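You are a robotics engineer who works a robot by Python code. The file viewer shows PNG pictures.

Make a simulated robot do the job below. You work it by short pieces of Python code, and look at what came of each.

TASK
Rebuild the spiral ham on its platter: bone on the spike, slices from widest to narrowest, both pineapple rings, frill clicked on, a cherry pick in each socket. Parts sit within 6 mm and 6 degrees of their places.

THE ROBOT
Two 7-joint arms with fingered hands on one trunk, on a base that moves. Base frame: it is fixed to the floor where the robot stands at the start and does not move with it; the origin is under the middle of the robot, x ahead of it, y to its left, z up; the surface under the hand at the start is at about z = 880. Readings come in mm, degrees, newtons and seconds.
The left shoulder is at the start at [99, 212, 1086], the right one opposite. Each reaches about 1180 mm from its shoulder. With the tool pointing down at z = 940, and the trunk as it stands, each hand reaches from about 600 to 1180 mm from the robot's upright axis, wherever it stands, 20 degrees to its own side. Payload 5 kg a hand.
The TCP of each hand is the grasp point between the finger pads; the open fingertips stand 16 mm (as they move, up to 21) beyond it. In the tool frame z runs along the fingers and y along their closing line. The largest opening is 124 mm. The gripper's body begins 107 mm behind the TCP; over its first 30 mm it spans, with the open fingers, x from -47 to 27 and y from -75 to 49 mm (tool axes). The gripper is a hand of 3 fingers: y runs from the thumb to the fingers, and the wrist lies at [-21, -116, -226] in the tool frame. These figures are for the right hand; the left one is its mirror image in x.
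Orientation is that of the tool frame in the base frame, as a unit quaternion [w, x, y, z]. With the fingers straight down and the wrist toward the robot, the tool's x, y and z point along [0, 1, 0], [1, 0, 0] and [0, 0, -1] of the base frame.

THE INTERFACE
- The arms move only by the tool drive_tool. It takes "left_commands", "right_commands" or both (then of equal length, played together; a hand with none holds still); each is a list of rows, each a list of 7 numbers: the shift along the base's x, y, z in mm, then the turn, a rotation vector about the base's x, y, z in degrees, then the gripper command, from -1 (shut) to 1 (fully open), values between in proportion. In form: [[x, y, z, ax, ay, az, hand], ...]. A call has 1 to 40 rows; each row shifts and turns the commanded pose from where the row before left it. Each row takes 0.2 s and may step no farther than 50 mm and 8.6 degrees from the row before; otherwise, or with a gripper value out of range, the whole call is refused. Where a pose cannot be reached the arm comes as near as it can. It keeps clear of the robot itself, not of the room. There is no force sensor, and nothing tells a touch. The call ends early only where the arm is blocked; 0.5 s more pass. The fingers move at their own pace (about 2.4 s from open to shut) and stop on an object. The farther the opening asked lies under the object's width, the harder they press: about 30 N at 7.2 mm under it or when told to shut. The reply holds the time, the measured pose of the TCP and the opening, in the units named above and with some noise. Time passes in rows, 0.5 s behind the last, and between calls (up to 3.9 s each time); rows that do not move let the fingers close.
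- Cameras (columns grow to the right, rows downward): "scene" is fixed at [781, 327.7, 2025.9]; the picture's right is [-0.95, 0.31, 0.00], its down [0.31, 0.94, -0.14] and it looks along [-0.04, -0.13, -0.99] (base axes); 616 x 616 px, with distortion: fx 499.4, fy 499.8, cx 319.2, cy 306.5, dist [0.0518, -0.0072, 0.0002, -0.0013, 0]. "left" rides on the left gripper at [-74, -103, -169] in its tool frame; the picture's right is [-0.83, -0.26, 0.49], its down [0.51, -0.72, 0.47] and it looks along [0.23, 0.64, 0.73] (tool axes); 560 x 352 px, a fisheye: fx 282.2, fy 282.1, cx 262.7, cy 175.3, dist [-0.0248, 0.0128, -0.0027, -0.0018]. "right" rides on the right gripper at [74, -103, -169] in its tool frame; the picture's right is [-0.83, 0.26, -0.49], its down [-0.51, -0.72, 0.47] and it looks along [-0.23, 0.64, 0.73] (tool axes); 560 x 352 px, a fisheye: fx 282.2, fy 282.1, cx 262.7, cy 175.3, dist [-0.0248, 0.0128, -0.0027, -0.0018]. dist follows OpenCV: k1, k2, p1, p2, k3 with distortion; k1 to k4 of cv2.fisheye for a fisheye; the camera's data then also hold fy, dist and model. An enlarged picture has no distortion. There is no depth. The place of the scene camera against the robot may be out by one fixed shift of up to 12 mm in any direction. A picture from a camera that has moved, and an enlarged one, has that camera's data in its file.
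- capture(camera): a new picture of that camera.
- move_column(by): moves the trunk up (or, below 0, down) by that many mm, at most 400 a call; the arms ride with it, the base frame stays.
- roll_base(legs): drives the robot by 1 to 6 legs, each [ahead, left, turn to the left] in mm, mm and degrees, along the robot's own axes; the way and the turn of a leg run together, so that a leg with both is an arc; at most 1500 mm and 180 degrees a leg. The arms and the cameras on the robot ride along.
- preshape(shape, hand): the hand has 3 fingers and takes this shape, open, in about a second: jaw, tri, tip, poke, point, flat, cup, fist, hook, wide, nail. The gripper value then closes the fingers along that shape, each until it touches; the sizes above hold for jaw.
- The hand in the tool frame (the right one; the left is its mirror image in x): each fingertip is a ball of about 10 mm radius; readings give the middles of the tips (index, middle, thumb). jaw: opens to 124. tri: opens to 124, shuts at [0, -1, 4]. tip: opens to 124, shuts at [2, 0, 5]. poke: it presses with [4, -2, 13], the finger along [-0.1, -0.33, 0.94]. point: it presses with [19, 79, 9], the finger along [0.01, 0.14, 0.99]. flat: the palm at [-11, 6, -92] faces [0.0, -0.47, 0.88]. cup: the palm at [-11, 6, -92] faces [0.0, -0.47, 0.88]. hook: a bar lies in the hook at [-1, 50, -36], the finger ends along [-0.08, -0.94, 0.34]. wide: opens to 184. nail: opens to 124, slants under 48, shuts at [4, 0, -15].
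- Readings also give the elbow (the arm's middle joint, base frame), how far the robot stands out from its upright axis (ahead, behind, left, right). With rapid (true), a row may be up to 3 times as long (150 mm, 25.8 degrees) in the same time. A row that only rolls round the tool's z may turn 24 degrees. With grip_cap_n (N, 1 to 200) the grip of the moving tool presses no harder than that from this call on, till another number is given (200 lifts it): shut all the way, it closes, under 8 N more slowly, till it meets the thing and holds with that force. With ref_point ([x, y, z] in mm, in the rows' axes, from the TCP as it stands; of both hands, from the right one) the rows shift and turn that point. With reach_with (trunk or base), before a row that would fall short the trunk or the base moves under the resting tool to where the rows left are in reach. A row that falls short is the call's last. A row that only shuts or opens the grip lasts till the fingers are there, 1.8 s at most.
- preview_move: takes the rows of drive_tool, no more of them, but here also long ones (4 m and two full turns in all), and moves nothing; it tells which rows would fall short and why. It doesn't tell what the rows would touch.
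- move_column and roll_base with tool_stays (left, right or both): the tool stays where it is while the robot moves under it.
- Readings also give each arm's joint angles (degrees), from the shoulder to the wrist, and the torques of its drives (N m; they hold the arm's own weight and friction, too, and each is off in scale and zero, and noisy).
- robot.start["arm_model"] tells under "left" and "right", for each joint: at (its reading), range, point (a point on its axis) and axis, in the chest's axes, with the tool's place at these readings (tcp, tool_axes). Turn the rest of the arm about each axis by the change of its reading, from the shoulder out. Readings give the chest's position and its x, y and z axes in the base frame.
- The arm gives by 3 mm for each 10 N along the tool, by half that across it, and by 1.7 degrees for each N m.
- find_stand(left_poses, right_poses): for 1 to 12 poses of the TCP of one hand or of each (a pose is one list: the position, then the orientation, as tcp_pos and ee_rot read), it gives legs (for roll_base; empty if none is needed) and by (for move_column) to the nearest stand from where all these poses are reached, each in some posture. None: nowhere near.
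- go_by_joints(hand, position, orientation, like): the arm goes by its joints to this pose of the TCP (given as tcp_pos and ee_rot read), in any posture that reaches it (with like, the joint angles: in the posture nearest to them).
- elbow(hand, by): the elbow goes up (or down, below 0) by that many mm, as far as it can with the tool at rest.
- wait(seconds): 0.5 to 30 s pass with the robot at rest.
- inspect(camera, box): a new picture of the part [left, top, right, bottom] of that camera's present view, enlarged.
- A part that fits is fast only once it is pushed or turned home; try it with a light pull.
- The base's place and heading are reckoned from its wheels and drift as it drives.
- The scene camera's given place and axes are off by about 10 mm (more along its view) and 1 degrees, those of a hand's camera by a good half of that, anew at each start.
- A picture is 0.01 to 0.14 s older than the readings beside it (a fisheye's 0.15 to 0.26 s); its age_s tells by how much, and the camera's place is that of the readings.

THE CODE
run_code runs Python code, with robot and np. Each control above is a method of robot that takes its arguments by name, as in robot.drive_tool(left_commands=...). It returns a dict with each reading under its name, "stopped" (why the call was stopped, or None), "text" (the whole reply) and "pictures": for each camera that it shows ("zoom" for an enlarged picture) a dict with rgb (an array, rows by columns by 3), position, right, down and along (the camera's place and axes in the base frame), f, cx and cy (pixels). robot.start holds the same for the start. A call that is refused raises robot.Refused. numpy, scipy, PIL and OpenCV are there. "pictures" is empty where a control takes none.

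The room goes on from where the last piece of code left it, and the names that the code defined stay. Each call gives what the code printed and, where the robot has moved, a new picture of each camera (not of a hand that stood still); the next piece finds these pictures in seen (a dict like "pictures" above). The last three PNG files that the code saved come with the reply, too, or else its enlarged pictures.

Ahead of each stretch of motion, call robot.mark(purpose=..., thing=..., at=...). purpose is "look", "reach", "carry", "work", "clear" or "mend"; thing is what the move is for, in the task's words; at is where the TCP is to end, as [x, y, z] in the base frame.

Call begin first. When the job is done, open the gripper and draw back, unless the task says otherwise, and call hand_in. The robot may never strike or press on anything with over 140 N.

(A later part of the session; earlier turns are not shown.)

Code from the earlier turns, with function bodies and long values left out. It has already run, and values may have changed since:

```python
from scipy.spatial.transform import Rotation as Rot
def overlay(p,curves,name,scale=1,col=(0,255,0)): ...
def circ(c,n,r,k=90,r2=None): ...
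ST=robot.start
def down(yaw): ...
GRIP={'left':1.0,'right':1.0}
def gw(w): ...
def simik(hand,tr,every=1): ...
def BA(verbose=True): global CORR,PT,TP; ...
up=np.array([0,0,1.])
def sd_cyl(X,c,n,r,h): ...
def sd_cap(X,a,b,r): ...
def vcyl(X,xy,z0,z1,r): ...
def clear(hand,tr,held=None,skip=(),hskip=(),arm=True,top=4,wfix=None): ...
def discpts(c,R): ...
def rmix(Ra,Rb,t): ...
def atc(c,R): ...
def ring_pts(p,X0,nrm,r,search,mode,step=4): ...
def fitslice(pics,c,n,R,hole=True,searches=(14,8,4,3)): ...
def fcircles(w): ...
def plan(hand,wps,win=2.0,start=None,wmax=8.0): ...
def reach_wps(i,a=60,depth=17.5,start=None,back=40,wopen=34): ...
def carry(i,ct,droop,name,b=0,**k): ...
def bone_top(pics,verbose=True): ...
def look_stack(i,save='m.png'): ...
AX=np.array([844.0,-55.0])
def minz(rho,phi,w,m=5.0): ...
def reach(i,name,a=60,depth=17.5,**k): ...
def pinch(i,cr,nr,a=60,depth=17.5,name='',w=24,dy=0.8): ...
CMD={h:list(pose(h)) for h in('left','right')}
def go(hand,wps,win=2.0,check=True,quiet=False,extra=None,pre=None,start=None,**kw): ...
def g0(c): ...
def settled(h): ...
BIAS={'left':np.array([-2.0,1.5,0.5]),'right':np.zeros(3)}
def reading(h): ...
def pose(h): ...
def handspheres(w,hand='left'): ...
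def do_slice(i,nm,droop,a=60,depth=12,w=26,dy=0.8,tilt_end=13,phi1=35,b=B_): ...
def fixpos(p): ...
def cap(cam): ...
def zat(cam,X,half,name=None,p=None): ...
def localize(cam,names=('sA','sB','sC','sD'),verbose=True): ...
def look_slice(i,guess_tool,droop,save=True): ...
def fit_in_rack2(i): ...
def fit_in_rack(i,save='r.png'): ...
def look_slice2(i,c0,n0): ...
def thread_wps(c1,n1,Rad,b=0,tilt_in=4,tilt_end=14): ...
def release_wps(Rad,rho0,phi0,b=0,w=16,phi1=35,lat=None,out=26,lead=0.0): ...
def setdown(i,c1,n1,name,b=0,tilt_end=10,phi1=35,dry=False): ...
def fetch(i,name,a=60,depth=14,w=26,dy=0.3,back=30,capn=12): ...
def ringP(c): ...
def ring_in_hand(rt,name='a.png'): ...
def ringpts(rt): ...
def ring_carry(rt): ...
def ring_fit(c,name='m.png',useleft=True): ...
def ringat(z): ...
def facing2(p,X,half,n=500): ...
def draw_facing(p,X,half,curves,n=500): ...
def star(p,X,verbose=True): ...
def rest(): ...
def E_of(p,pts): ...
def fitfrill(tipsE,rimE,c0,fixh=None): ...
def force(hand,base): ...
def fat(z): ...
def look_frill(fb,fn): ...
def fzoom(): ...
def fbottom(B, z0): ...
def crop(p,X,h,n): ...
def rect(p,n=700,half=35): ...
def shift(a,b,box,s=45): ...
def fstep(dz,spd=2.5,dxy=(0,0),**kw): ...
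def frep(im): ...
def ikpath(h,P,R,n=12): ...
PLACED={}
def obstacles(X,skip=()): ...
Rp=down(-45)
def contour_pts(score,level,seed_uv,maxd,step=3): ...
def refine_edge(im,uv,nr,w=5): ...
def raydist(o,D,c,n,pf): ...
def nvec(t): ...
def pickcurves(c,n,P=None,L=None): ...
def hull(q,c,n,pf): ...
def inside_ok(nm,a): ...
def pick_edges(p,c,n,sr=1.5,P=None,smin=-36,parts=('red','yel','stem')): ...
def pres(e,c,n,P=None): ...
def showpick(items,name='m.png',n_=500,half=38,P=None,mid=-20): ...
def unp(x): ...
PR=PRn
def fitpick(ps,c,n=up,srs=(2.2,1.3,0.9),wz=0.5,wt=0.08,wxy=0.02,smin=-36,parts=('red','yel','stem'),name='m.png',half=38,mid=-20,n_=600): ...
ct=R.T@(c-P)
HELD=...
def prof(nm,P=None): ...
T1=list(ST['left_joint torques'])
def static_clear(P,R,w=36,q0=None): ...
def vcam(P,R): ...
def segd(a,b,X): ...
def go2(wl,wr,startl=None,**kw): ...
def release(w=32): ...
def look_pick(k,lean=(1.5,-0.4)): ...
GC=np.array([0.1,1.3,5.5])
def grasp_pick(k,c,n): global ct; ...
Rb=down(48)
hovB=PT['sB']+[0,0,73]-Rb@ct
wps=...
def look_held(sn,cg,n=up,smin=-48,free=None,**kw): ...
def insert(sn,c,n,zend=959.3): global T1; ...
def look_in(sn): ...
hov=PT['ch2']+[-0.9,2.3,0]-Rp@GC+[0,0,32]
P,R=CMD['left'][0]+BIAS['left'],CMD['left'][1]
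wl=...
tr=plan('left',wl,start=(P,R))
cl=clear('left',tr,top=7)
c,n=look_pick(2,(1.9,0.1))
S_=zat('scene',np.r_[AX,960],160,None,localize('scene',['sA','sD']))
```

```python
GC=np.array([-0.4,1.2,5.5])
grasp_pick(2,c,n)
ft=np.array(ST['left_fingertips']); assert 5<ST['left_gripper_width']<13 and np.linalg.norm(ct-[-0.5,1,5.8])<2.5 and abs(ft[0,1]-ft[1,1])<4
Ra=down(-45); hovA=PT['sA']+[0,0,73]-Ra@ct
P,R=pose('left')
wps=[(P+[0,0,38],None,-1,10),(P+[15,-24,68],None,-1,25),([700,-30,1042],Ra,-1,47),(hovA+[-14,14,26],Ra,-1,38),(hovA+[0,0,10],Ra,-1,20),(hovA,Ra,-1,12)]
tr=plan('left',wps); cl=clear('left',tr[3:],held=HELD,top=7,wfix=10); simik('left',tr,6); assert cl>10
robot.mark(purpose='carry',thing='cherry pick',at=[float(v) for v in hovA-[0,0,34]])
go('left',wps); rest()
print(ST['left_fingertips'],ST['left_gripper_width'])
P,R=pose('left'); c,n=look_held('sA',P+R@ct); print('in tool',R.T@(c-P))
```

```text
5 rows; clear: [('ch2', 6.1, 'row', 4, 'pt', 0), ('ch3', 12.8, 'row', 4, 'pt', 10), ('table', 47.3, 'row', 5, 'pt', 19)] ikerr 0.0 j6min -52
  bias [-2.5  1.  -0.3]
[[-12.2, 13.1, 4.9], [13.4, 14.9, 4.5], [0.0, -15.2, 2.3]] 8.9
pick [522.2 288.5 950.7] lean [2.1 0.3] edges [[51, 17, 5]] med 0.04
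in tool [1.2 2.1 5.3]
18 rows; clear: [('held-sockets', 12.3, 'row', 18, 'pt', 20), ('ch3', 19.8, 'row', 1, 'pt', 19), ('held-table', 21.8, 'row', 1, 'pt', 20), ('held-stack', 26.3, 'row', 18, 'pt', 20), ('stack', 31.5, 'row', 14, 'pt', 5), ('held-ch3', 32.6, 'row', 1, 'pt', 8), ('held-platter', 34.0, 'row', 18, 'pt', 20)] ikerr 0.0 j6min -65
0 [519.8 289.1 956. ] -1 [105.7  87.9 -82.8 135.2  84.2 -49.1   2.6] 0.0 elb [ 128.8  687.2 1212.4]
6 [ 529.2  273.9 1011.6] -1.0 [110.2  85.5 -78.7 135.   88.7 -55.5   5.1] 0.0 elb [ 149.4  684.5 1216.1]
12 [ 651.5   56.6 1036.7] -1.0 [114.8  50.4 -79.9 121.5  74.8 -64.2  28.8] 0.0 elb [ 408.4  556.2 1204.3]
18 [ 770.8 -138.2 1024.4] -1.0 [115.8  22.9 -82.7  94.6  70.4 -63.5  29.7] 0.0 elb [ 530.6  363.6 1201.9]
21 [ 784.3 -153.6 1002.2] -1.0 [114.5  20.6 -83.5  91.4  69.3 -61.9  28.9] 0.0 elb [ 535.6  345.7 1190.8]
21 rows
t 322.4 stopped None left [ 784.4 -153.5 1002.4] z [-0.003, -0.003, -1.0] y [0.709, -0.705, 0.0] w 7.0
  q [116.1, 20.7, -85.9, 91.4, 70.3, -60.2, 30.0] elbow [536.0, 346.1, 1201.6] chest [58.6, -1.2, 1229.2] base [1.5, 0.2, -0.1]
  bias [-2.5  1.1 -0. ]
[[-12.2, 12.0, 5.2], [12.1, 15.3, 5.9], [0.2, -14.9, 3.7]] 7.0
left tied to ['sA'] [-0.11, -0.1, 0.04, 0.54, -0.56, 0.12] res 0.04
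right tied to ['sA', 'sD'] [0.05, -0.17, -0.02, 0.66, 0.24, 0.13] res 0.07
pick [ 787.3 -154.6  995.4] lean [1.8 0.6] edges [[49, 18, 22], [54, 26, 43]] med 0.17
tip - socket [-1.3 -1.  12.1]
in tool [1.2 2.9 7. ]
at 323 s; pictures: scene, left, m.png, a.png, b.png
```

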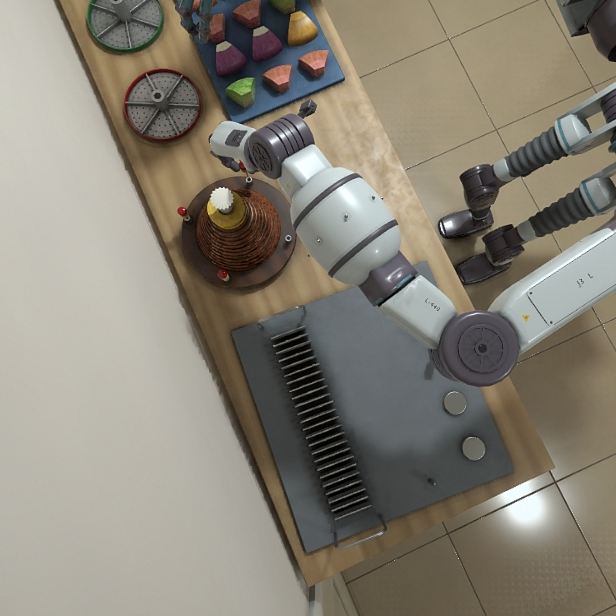

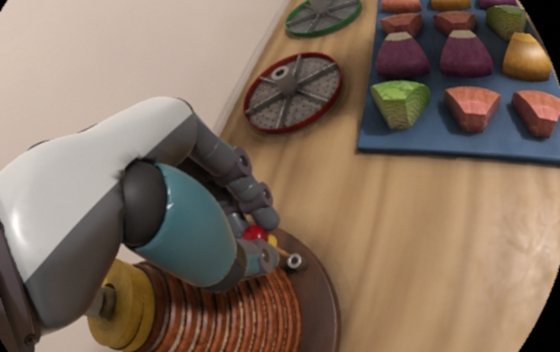

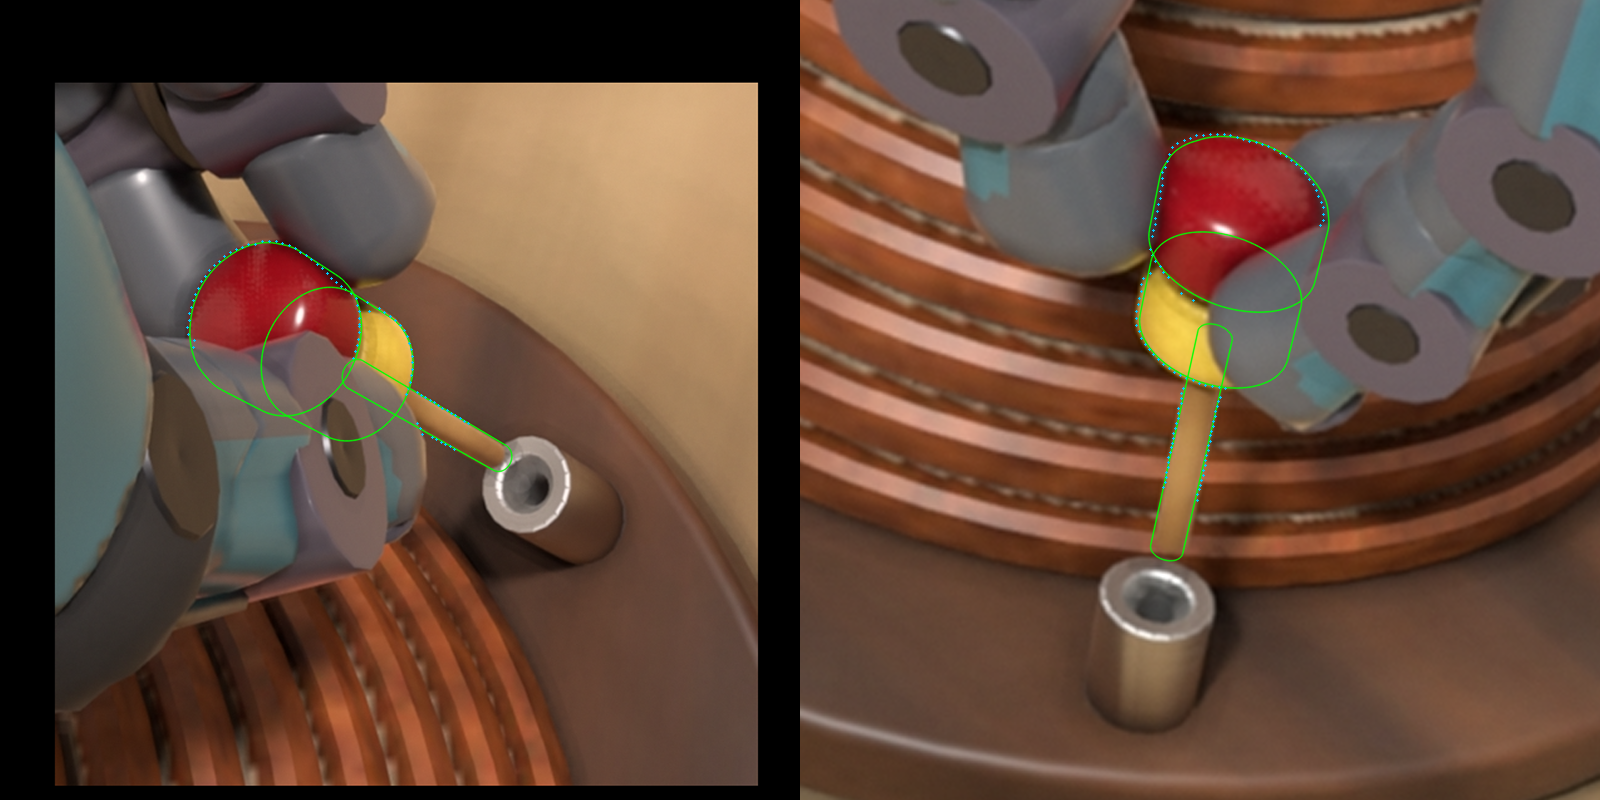

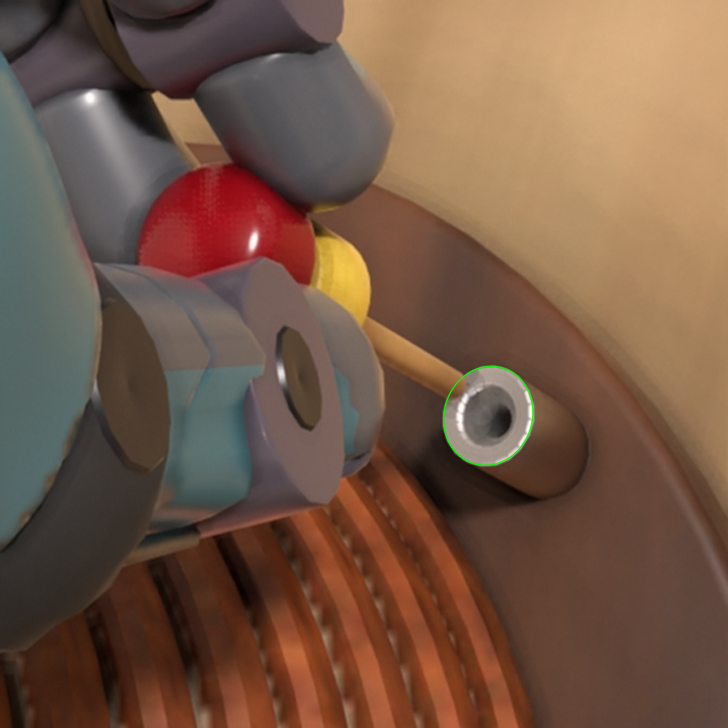

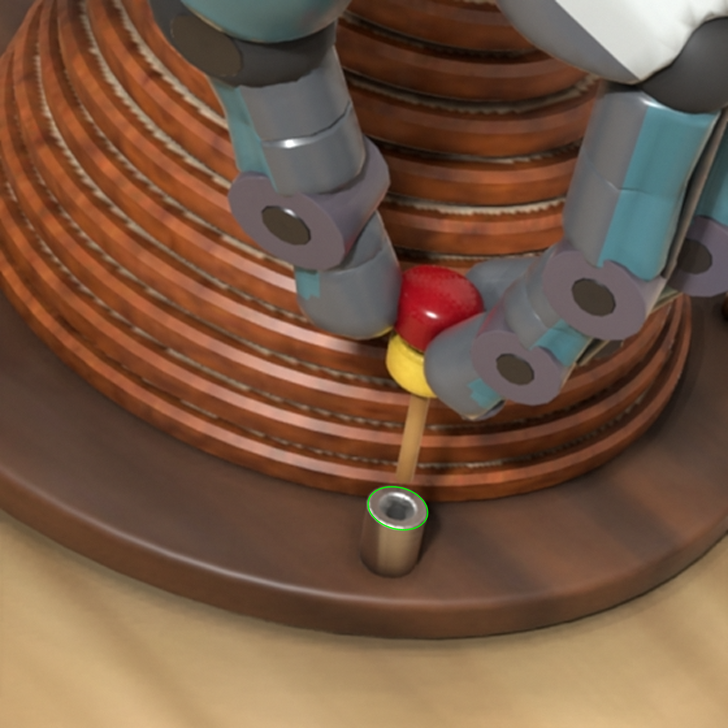

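```python
insert('sA',c,n,959.0); c,n=look_in('sA')
```

```text
shift [-0.8  0.3] turn [ 0.6 -1.8  0. ]
  bias [-2.5  0.7  0.3]
F [-0.1  0.7  4. ] [ 782.6 -155.3  965.9] [ 783.9 -152.9  966.4] [[-12.2, 12.0, 5.2], [12.1, 15.3, 5.9], [0.2, -14.9, 3.7]]
left tied to [] [0.0, 0.0, 0.0, 0.0, 0.0, 0.0] res None
right tied to ['sD'] [0.05, -0.16, -0.03, 0.33, 0.04, 0.3] res 0.02
pick [ 787.2 -153.7  960.1] lean [0.2 0.5] edges [[48, 18, 4], [54, 23, 10]] med 0.13
tip [  0.3  -0.  -23.3]
at 325 s; pictures: scene, left, m.png
```

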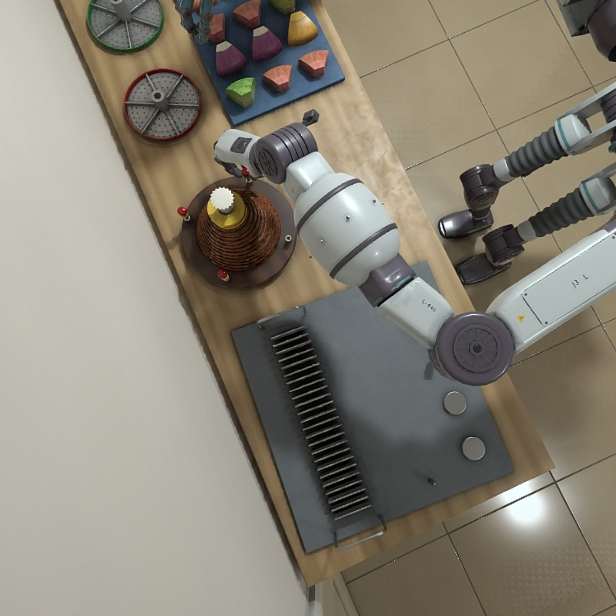

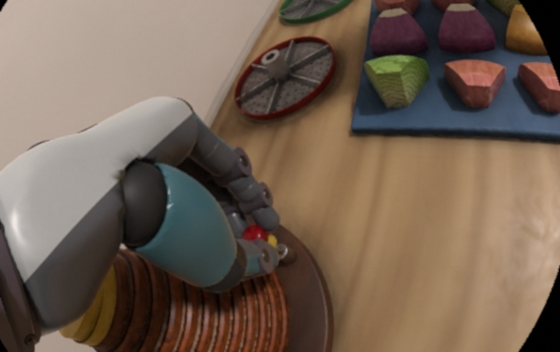

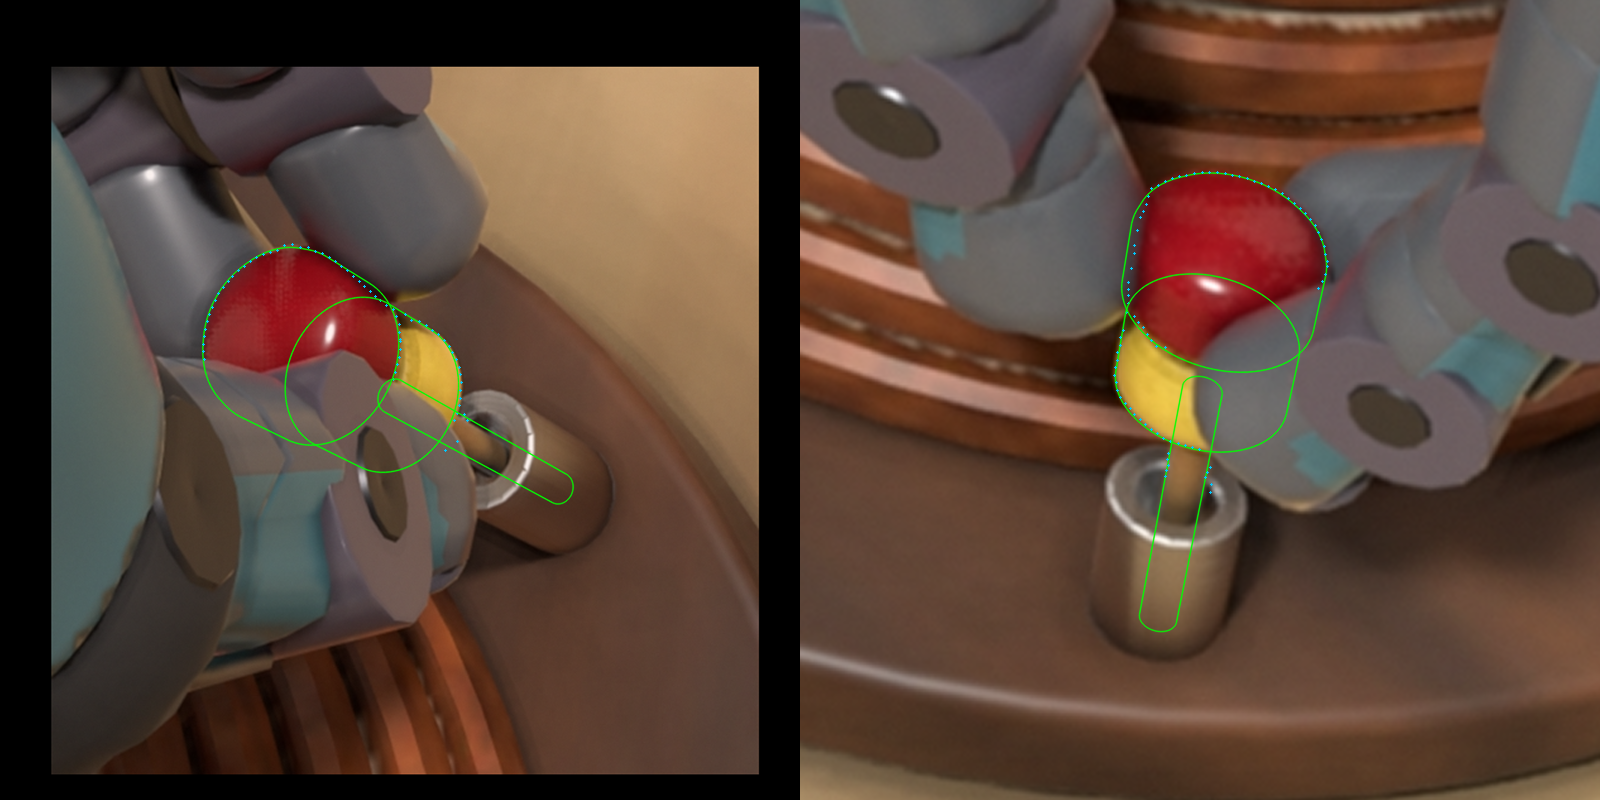

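```python
PLACED['pA']=np.r_[PT['sA'][:2],961.5]
hov=PT['ch3']+[-0.6,2.0,0]-Rp@GC+[0,0,32]
P,R=CMD['left'][0]+BIAS['left'],CMD['left'][1]
wl=[(P+[0,0,42],None,gw(32),14),(P+[-18,12,70],None,gw(32),26),([680,-20,1045],Rp,gw(46),46),(hov+[20,-45,38],Rp,gw(46),48),(hov+[0,0,12],Rp,gw(46),28),(hov,Rp,gw(46),14)]
GRIP['left']=gw(32); tr=plan('left',wl,start=(P,R)); cl=clear('left',tr,top=6); GRIP['left']=-1; assert cl>2
release(32)
robot.mark(purpose='reach',thing='cherry pick',at=[float(v) for v in hov])
go('left',wl,start=(P,R)); rest()
c,n=look_pick(3,(1.5,-0.8))
S_=zat('scene',np.r_[AX,960],160,None,localize('scene',['sD'])); overlay(S_,[],'b.png',1.5)
```

```text
20 rows; clear: [('pA', 5.1, 'row', 1, 'pt', 0), ('ch3', 20.7, 'row', 20, 'pt', 0), ('stack', 23.1, 'row', 1, 'pt', 5), ('sockets', 32.5, 'row', 1, 'pt', 19), ('frillT', 41.4, 'row', 1, 'pt', 15), ('platter', 46.7, 'row', 1, 'pt', 19)] ikerr 0.0 j6min -64
  bias [-2.4  1.  -0.2]
20 rows
t 331.4 stopped None left [519.2 339.7 987.9] z [0.005, -0.007, -1.0] y [0.7, -0.714, 0.008] w 46.0
  q [107.7, 92.8, -81.2, 132.2, 94.0, -51.1, -8.0] elbow [89.6, 693.0, 1226.7] chest [58.0, -0.7, 1231.5] base [1.5, 0.2, -0.1]
  bias [-2.5  1.5  0. ]
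pick [521.8 337.4 950.8] lean [ 2.1 -0.7] edges [[81, 36, 5]] med 0.06
scene tied to ['sD'] [0.0, 0.0, 0.0, -0.0, 0.0, 0.0] res 0.0
at 332 s; pictures: scene, left, m.png, b.png
```

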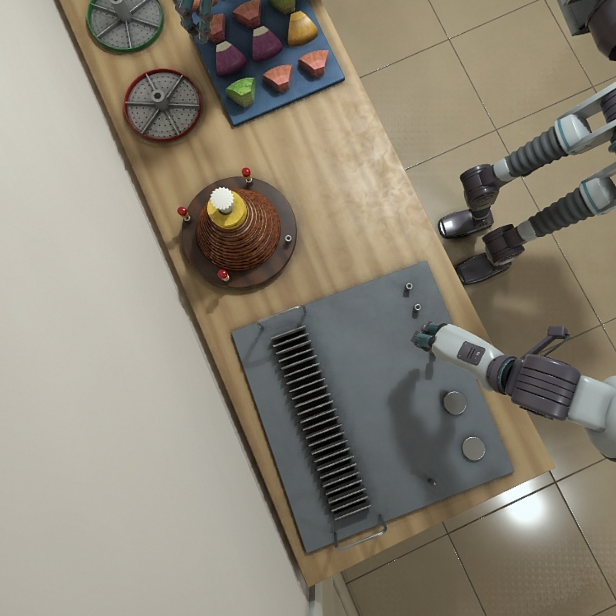

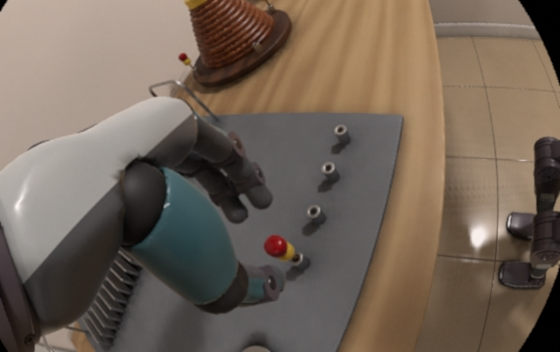

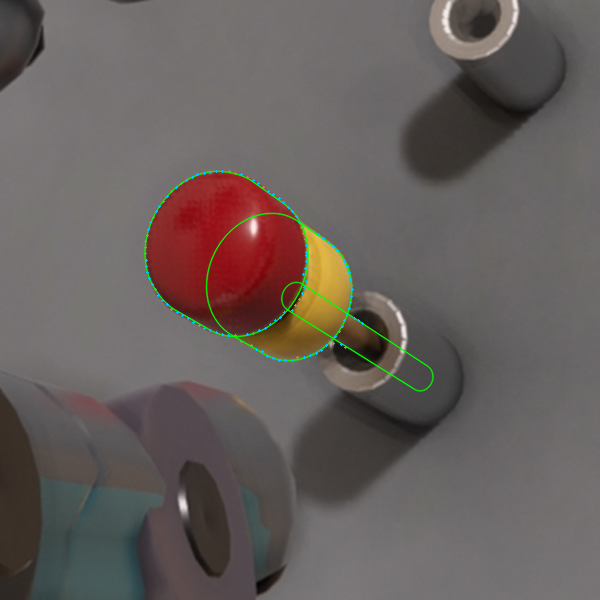

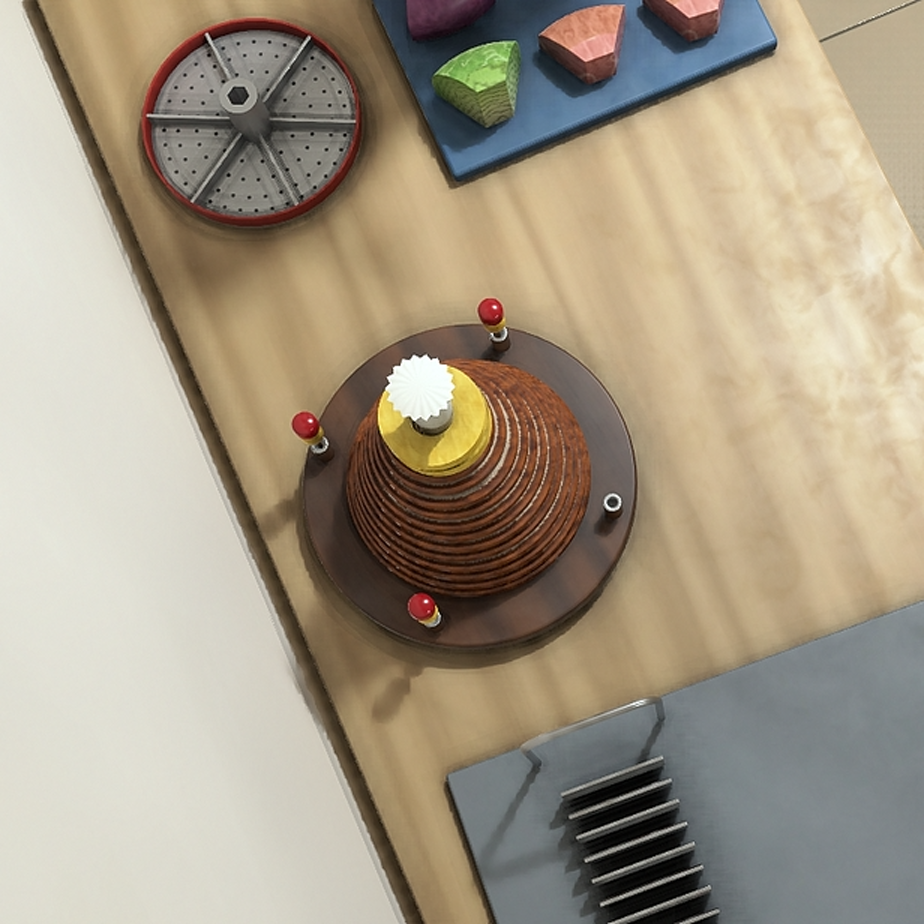

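```python
GC=np.array([0.0,1.3,5.5])
grasp_pick(3,c,n)
ft=np.array(ST['left_fingertips']); assert 5<ST['left_gripper_width']<13 and np.linalg.norm(ct-[0,1.3,5.8])<2.8 and abs(ft[0,1]-ft[1,1])<4.5
Rd=down(-118); hovD=PT['sD']+[0,0,73]-Rd@ct
P,R=pose('left')
wps=[(P+[0,0,38],None,-1,10),(P+[15,-24,66],down(-48),-1,25),([660,125,1040],down(-92),-1,42),(hovD+[-14,20,26],Rd,-1,36),(hovD+[0,0,10],Rd,-1,20),(hovD,Rd,-1,12)]
tr=plan('left',wps); cl=clear('left',tr[3:],held=HELD,top=7,wfix=10); simik('left',tr,4); assert cl>10
robot.mark(purpose='carry',thing='cherry pick',at=[float(v) for v in hovD-[0,0,34]])
go('left',wps); rest()
print(ST['left_fingertips'],ST['left_gripper_width'])
P,R=pose('left'); c,n=look_held('sD',P+R@ct); print('in tool',R.T@(c-P))
```

```text
5 rows; clear: [('ch3', 6.5, 'row', 4, 'pt', 0), ('table', 47.4, 'row', 5, 'pt', 19), ('slots', 197.0, 'row', 5, 'pt', 7)] ikerr 0.0 j6min -51
  bias [-2.4  1.1 -0.5]
[[-11.5, 13.4, 4.6], [12.7, 12.8, 5.1], [-0.5, -16.2, 4.2]] 7.8
pick [518.3 337.8 950.8] lean [ 0.4 -0.3] edges [[54, 17, 3]] med 0.07
in tool [-0.  -0.2  2.5]
Traceback (most recent call last):
  File "code133", line 3, in <module>
    ft=np.array(ST['left_fingertips']); assert 5<ST['left_gripper_width']<13 and np.linalg.norm(ct-[0,1.3,5.8])<2.8 and abs(ft[0,1]-ft[1,1])<4.5
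                                               ^^^^^^^^^^^^^^^^^^^^^^^^^^^^^^^^^^^^^^^^^^^^^^^^^^^^^^^^^^^^^^^^^^^^^^^^^^^^^^^^^^^^^^^^^^^^^^^^^
AssertionError
at 335 s; pictures: scene, left, m.png
```

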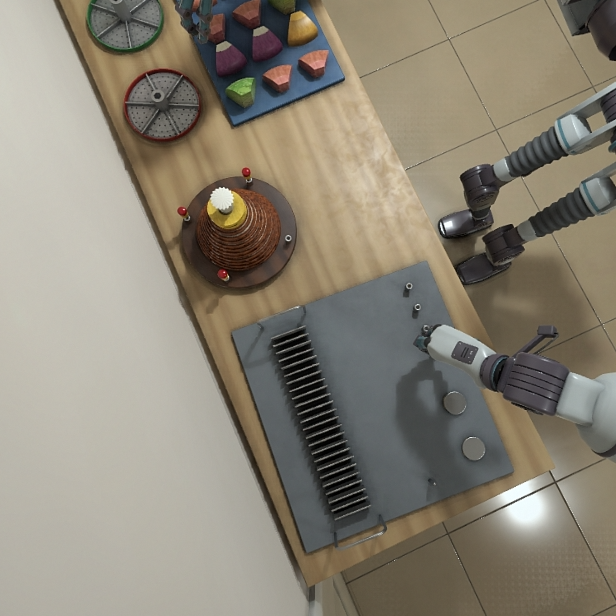

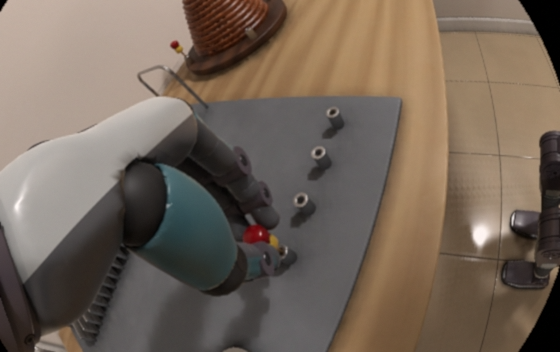

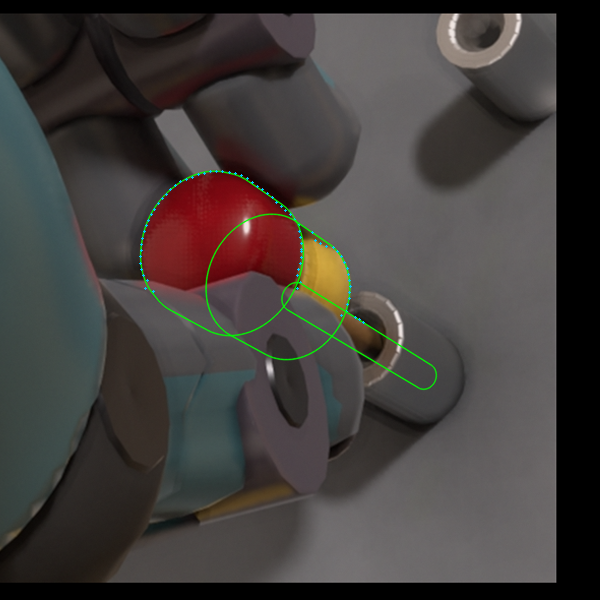

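```python
print(reading('left')[0],CMD['left'][0]+BIAS['left'])
ct=np.array([0.3,1.5,5.5])
Rd=down(-118); hovD=PT['sD']+[0,0,73]-Rd@ct
P,R=CMD['left'][0]+BIAS['left'],pose('left')[1]
wps=[(P+[0,0,38],None,-1,10),(P+[15,-24,66],down(-48),-1,25),([660,125,1040],down(-92),-1,42),(hovD+[-14,20,26],Rd,-1,36),(hovD+[0,0,10],Rd,-1,20),(hovD,Rd,-1,12)]
tr=plan('left',wps,start=(P,R)); cl=clear('left',tr[3:],held=HELD,top=7,wfix=10); simik('left',tr,4); assert cl>10
robot.mark(purpose='carry',thing='cherry pick',at=[float(v) for v in hovD-[0,0,34]])
go('left',wps,start=(P,R)); rest()
print(ST['left_fingertips'],ST['left_gripper_width'])
P,R=pose('left'); c,n=look_held('sD',P+R@ct); print('in tool',R.T@(c-P))
```

```text
[518.5 337.7 953.3] [519.5 338.8 956.8]
16 rows; clear: [('held-sockets', 12.5, 'row', 16, 'pt', 20), ('held-table', 23.1, 'row', 1, 'pt', 21), ('held-stack', 25.9, 'row', 16, 'pt', 20), ('stack', 27.4, 'row', 16, 'pt', 5), ('held-platter', 34.2, 'row', 16, 'pt', 20), ('frillT', 44.9, 'row', 16, 'pt', 14), ('sockets', 61.0, 'row', 16, 'pt', 19)] ikerr 0.0 j6min -84
0 [519.5 338.8 956.8] -1 [104.9  92.3 -82.6 132.2  90.1 -48.2  -6.4] 0.0 elb [  92.1  690.6 1222.6]
4 [519.6 338.7 986.2] -1.0 [107.   92.6 -80.3 132.4  92.9 -51.4  -6.4] 0.0 elb [  90.3  690.6 1225. ]
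8 [ 567.8  264.5 1027.4] -1.0 [110.6  78.8 -77.  126.1 100.5 -59.1 -14.5] 0.0 elb [ 202.7  673.6 1212.4]
12 [ 656.6  130.4 1038.3] -1.0 [111.7  53.1 -76.  106.8 111.6 -70.1 -40. ] 0.0 elb [ 389.3  572.9 1193.2]
16 [ 733.1   21.  1023.8] -1.0 [112.   31.2 -76.5  83.2 116.9 -83.8 -65.5] 0.0 elb [ 500.8  429.4 1181.8]
19 [ 745.1    3.8 1002.4] -1.0 [111.   28.6 -77.2  79.9 116.  -83.4 -67.6] 0.0 elb [ 509.7  409.1 1172.9]
19 rows
t 339.3 stopped None left [744.6   3.5 998.9] z [0.003, -0.003, -1.0] y [-0.468, -0.884, 0.001] w 7.7
  q [112.7, 29.0, -80.2, 80.2, 117.9, -81.5, -68.3] elbow [509.7, 411.6, 1185.5] chest [57.3, 0.9, 1231.2] base [1.5, 0.2, -0.1]
  bias [-2.6  1.1 -3. ]
[[-12.1, 11.3, 5.0], [11.8, 13.4, 4.9], [0.7, -16.8, 3.6]] 7.7
left tied to ['sD'] [-0.06, 0.01, 0.0, -0.03, -0.28, 0.09] res 0.01
right tied to ['sD'] [0.06, -0.17, -0.03, 0.34, 0.06, 0.32] res 0.02
pick [745.5   1.5 996.6] lean [-0.1 -1.9] edges [[49, 20, 26], [1, 10, 57]] med 0.09
tip - socket [ 0.9  1.1 13.2]
in tool [1.5 1.7 4.9]
at 340 s; pictures: scene, left, m.png, a.png, b.png
```

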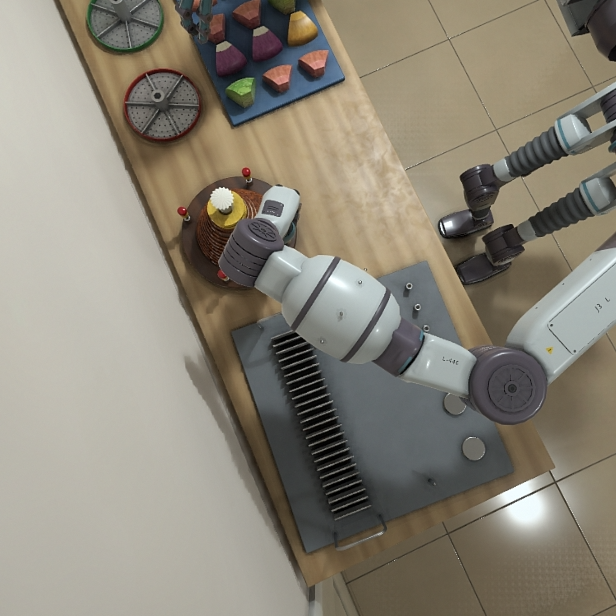

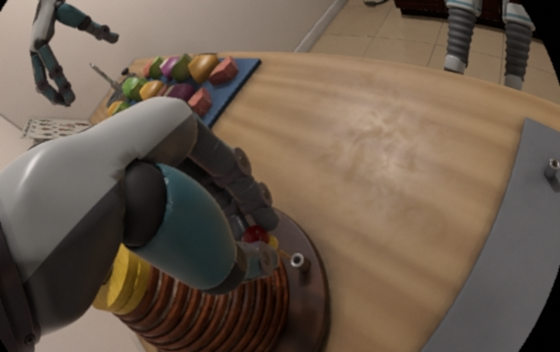

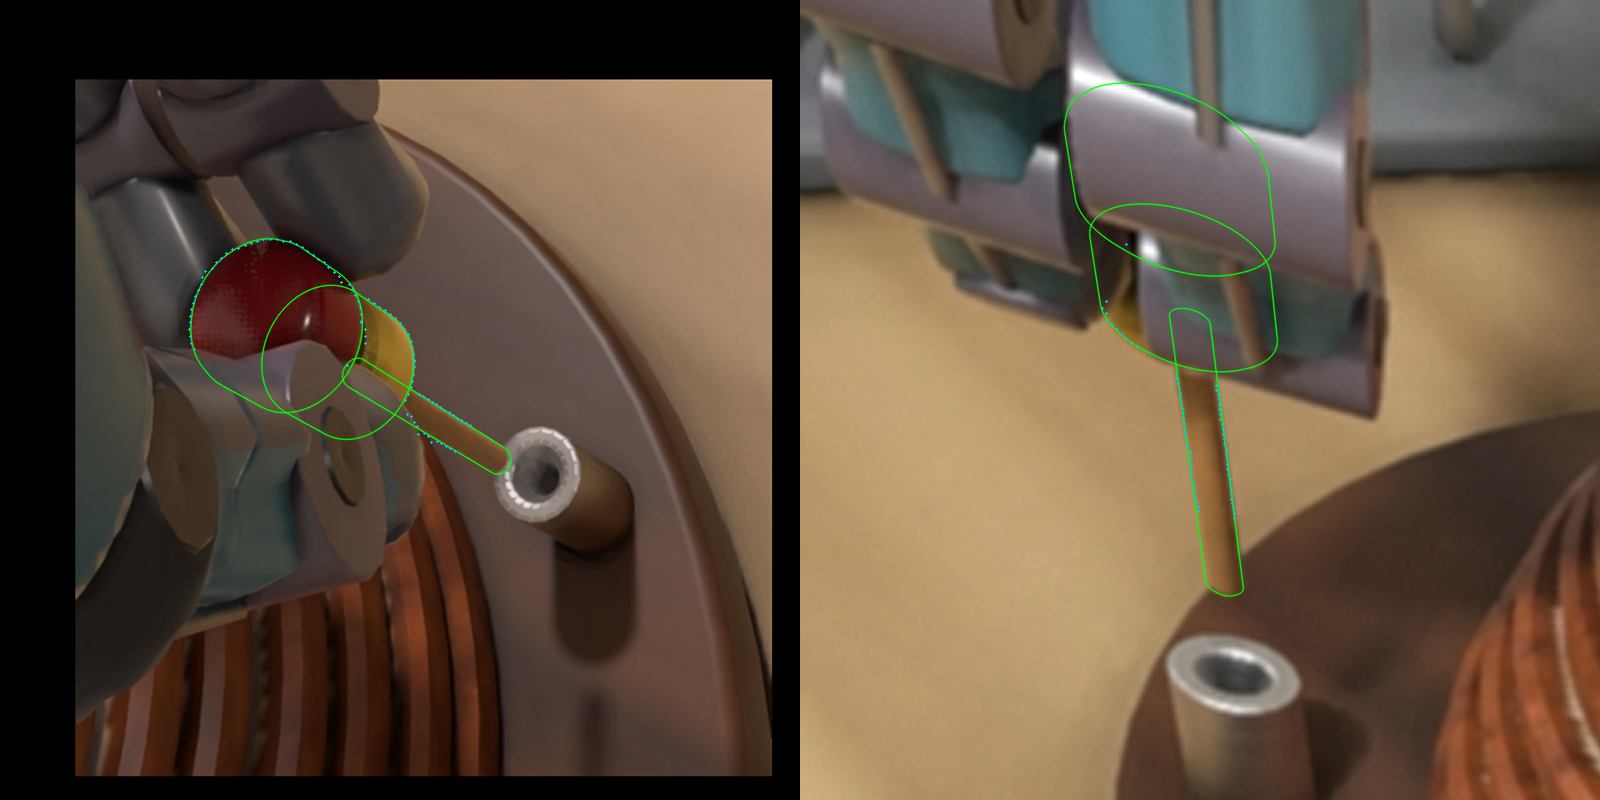

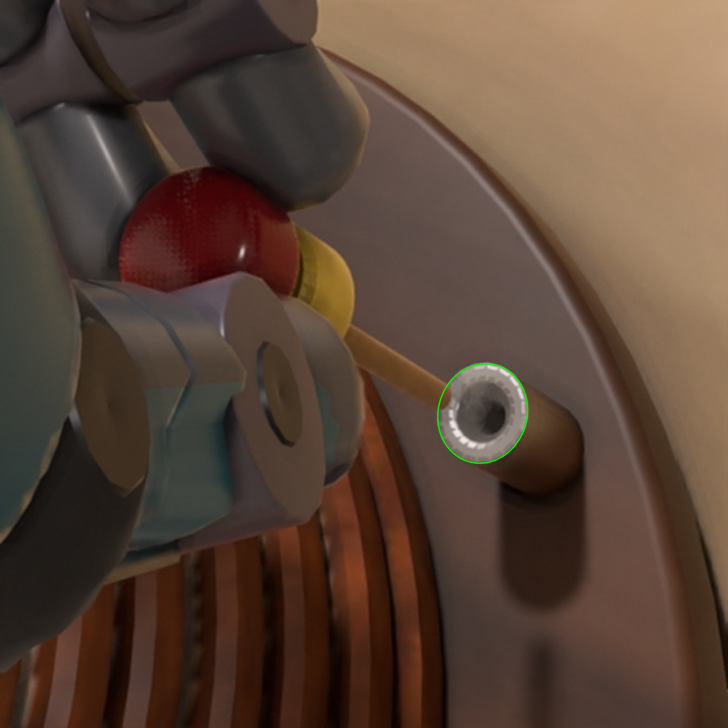

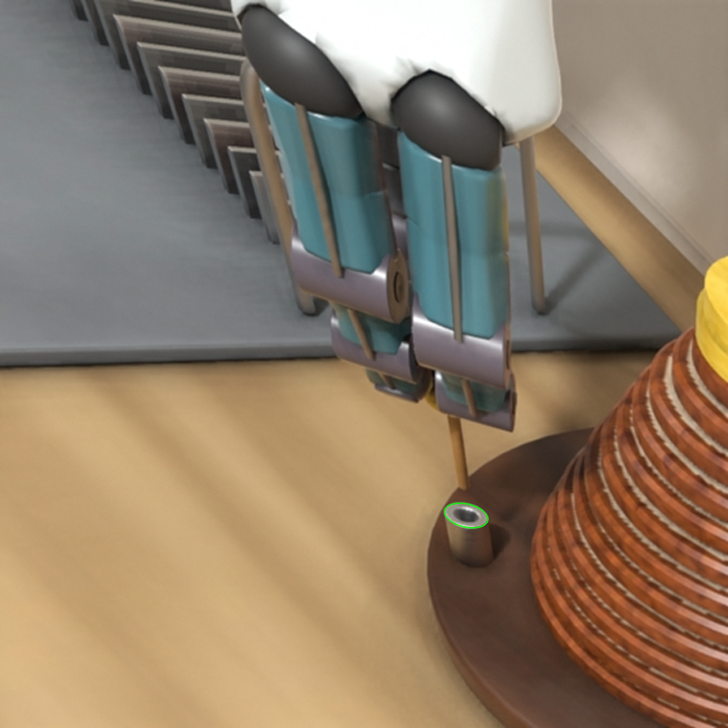

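```python
insert('sD',c,n,959.3); c,n=look_in('sD')
```

```text
shift [-0.8  1. ] turn [-1.9  0.1  0. ]
  bias [-2.3  2.2  0.7]
F [0.7 0.5 7.4] [743.6   7.5 965.9] [744.3   4.8 965.1] [[-12.1, 11.3, 5.0], [11.8, 13.4, 4.9], [-1.5, -15.9, 4.3]]
left tied to [] [0.0, 0.0, 0.0, 0.0, 0.0, 0.0] res None
right tied to ['sD'] [0.0, -0.13, -0.06, 0.3, -0.09, 0.21] res 0.02
pick [744.7   4.6 961.5] lean [0.1 0.3] edges [[51, 18, 2], [0, 8, 20]] med 0.11
tip [ -0.1   2.  -21.9]
at 342 s; pictures: scene, left, m.png
```

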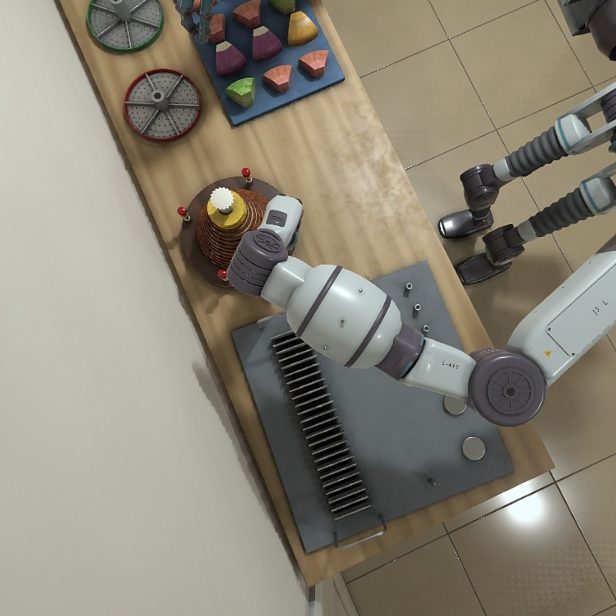

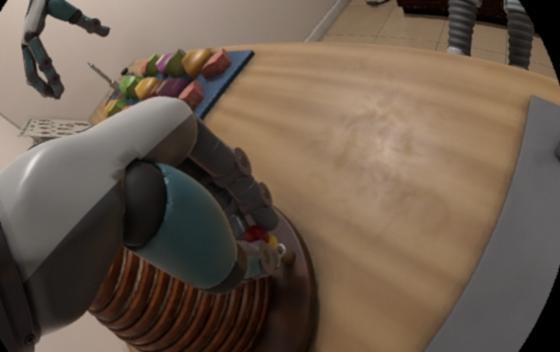

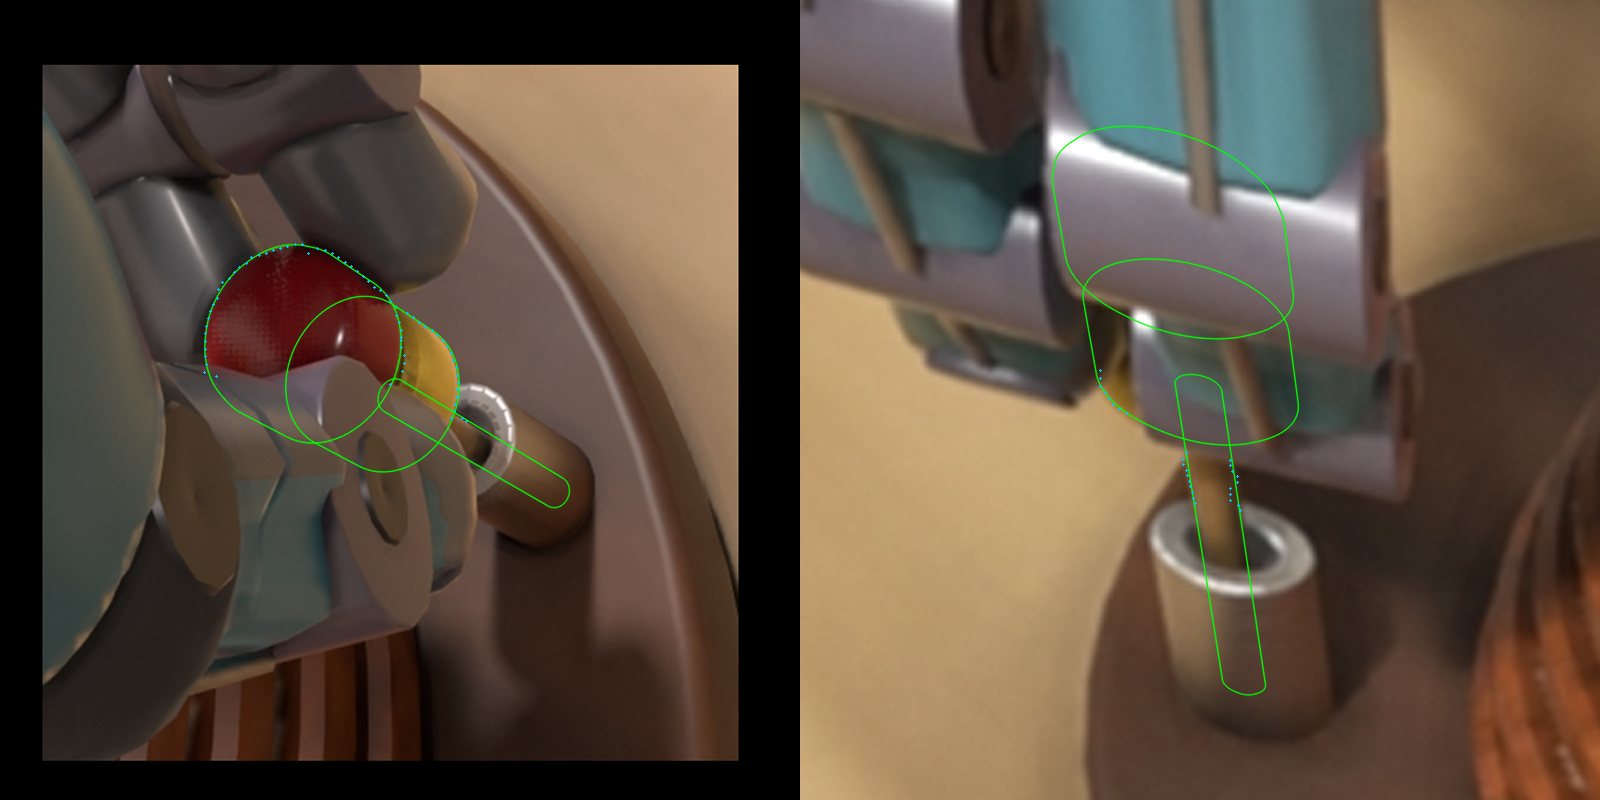

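```python
PLACED['pD']=np.r_[PT['sD'][:2],961.5]
P,R=CMD['left'][0]+BIAS['left'],CMD['left'][1]
end=np.array([610,190,1100.])
wl=[(P+[0,0,42],None,gw(32),14),(P+[-20,14,72],None,gw(32),26),(end,down(-50),1,32)]
GRIP['left']=gw(32); tr=plan('left',wl,start=(P,R)); cl=clear('left',tr,top=6); GRIP['left']=-1; assert cl>2
release(32)
robot.mark(purpose='clear',thing='cherry pick',at=[float(v) for v in end])
go('left',wl,start=(P,R),grip_cap_n=200); rest()
ps=cap('scene'); pl=cap('left'); pr=cap('right')
S_=zat('scene',np.r_[AX,970],160,None,ps); overlay(S_,[],'a.png',1.8)
A=zat('left',np.r_[AX,990],150,None,pl); overlay(A,[],'b.png',2)
B=zat('right',np.r_[AX,990],150,None,pr); overlay(B,[],'c.png',2)
```

```text
15 rows; clear: [('pD', 6.3, 'row', 1, 'pt', 0), ('stack', 16.0, 'row', 1, 'pt', 5), ('sockets', 30.4, 'row', 1, 'pt', 19), ('platter', 44.9, 'row', 1, 'pt', 19), ('frillT', 46.9, 'row', 2, 'pt', 14), ('table', 56.6, 'row', 1, 'pt', 19)] ikerr 0.0 j6min -81
  bias [-2.2  1.6 -0.4]
15 rows
t 347.3 stopped None left [ 609.3  189.6 1099.2] z [0.008, -0.01, -1.0] y [0.636, -0.771, 0.013] w 124.0
  q [124.0, 67.9, -82.7, 124.6, 94.0, -61.7, 7.9] elbow [284.7, 640.2, 1246.3] chest [57.6, 0.1, 1231.5] base [1.5, 0.2, -0.1]
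  bias [-2.8  1.  -0.3]
at 348 s; pictures: scene, left, a.png, b.png, c.png
```

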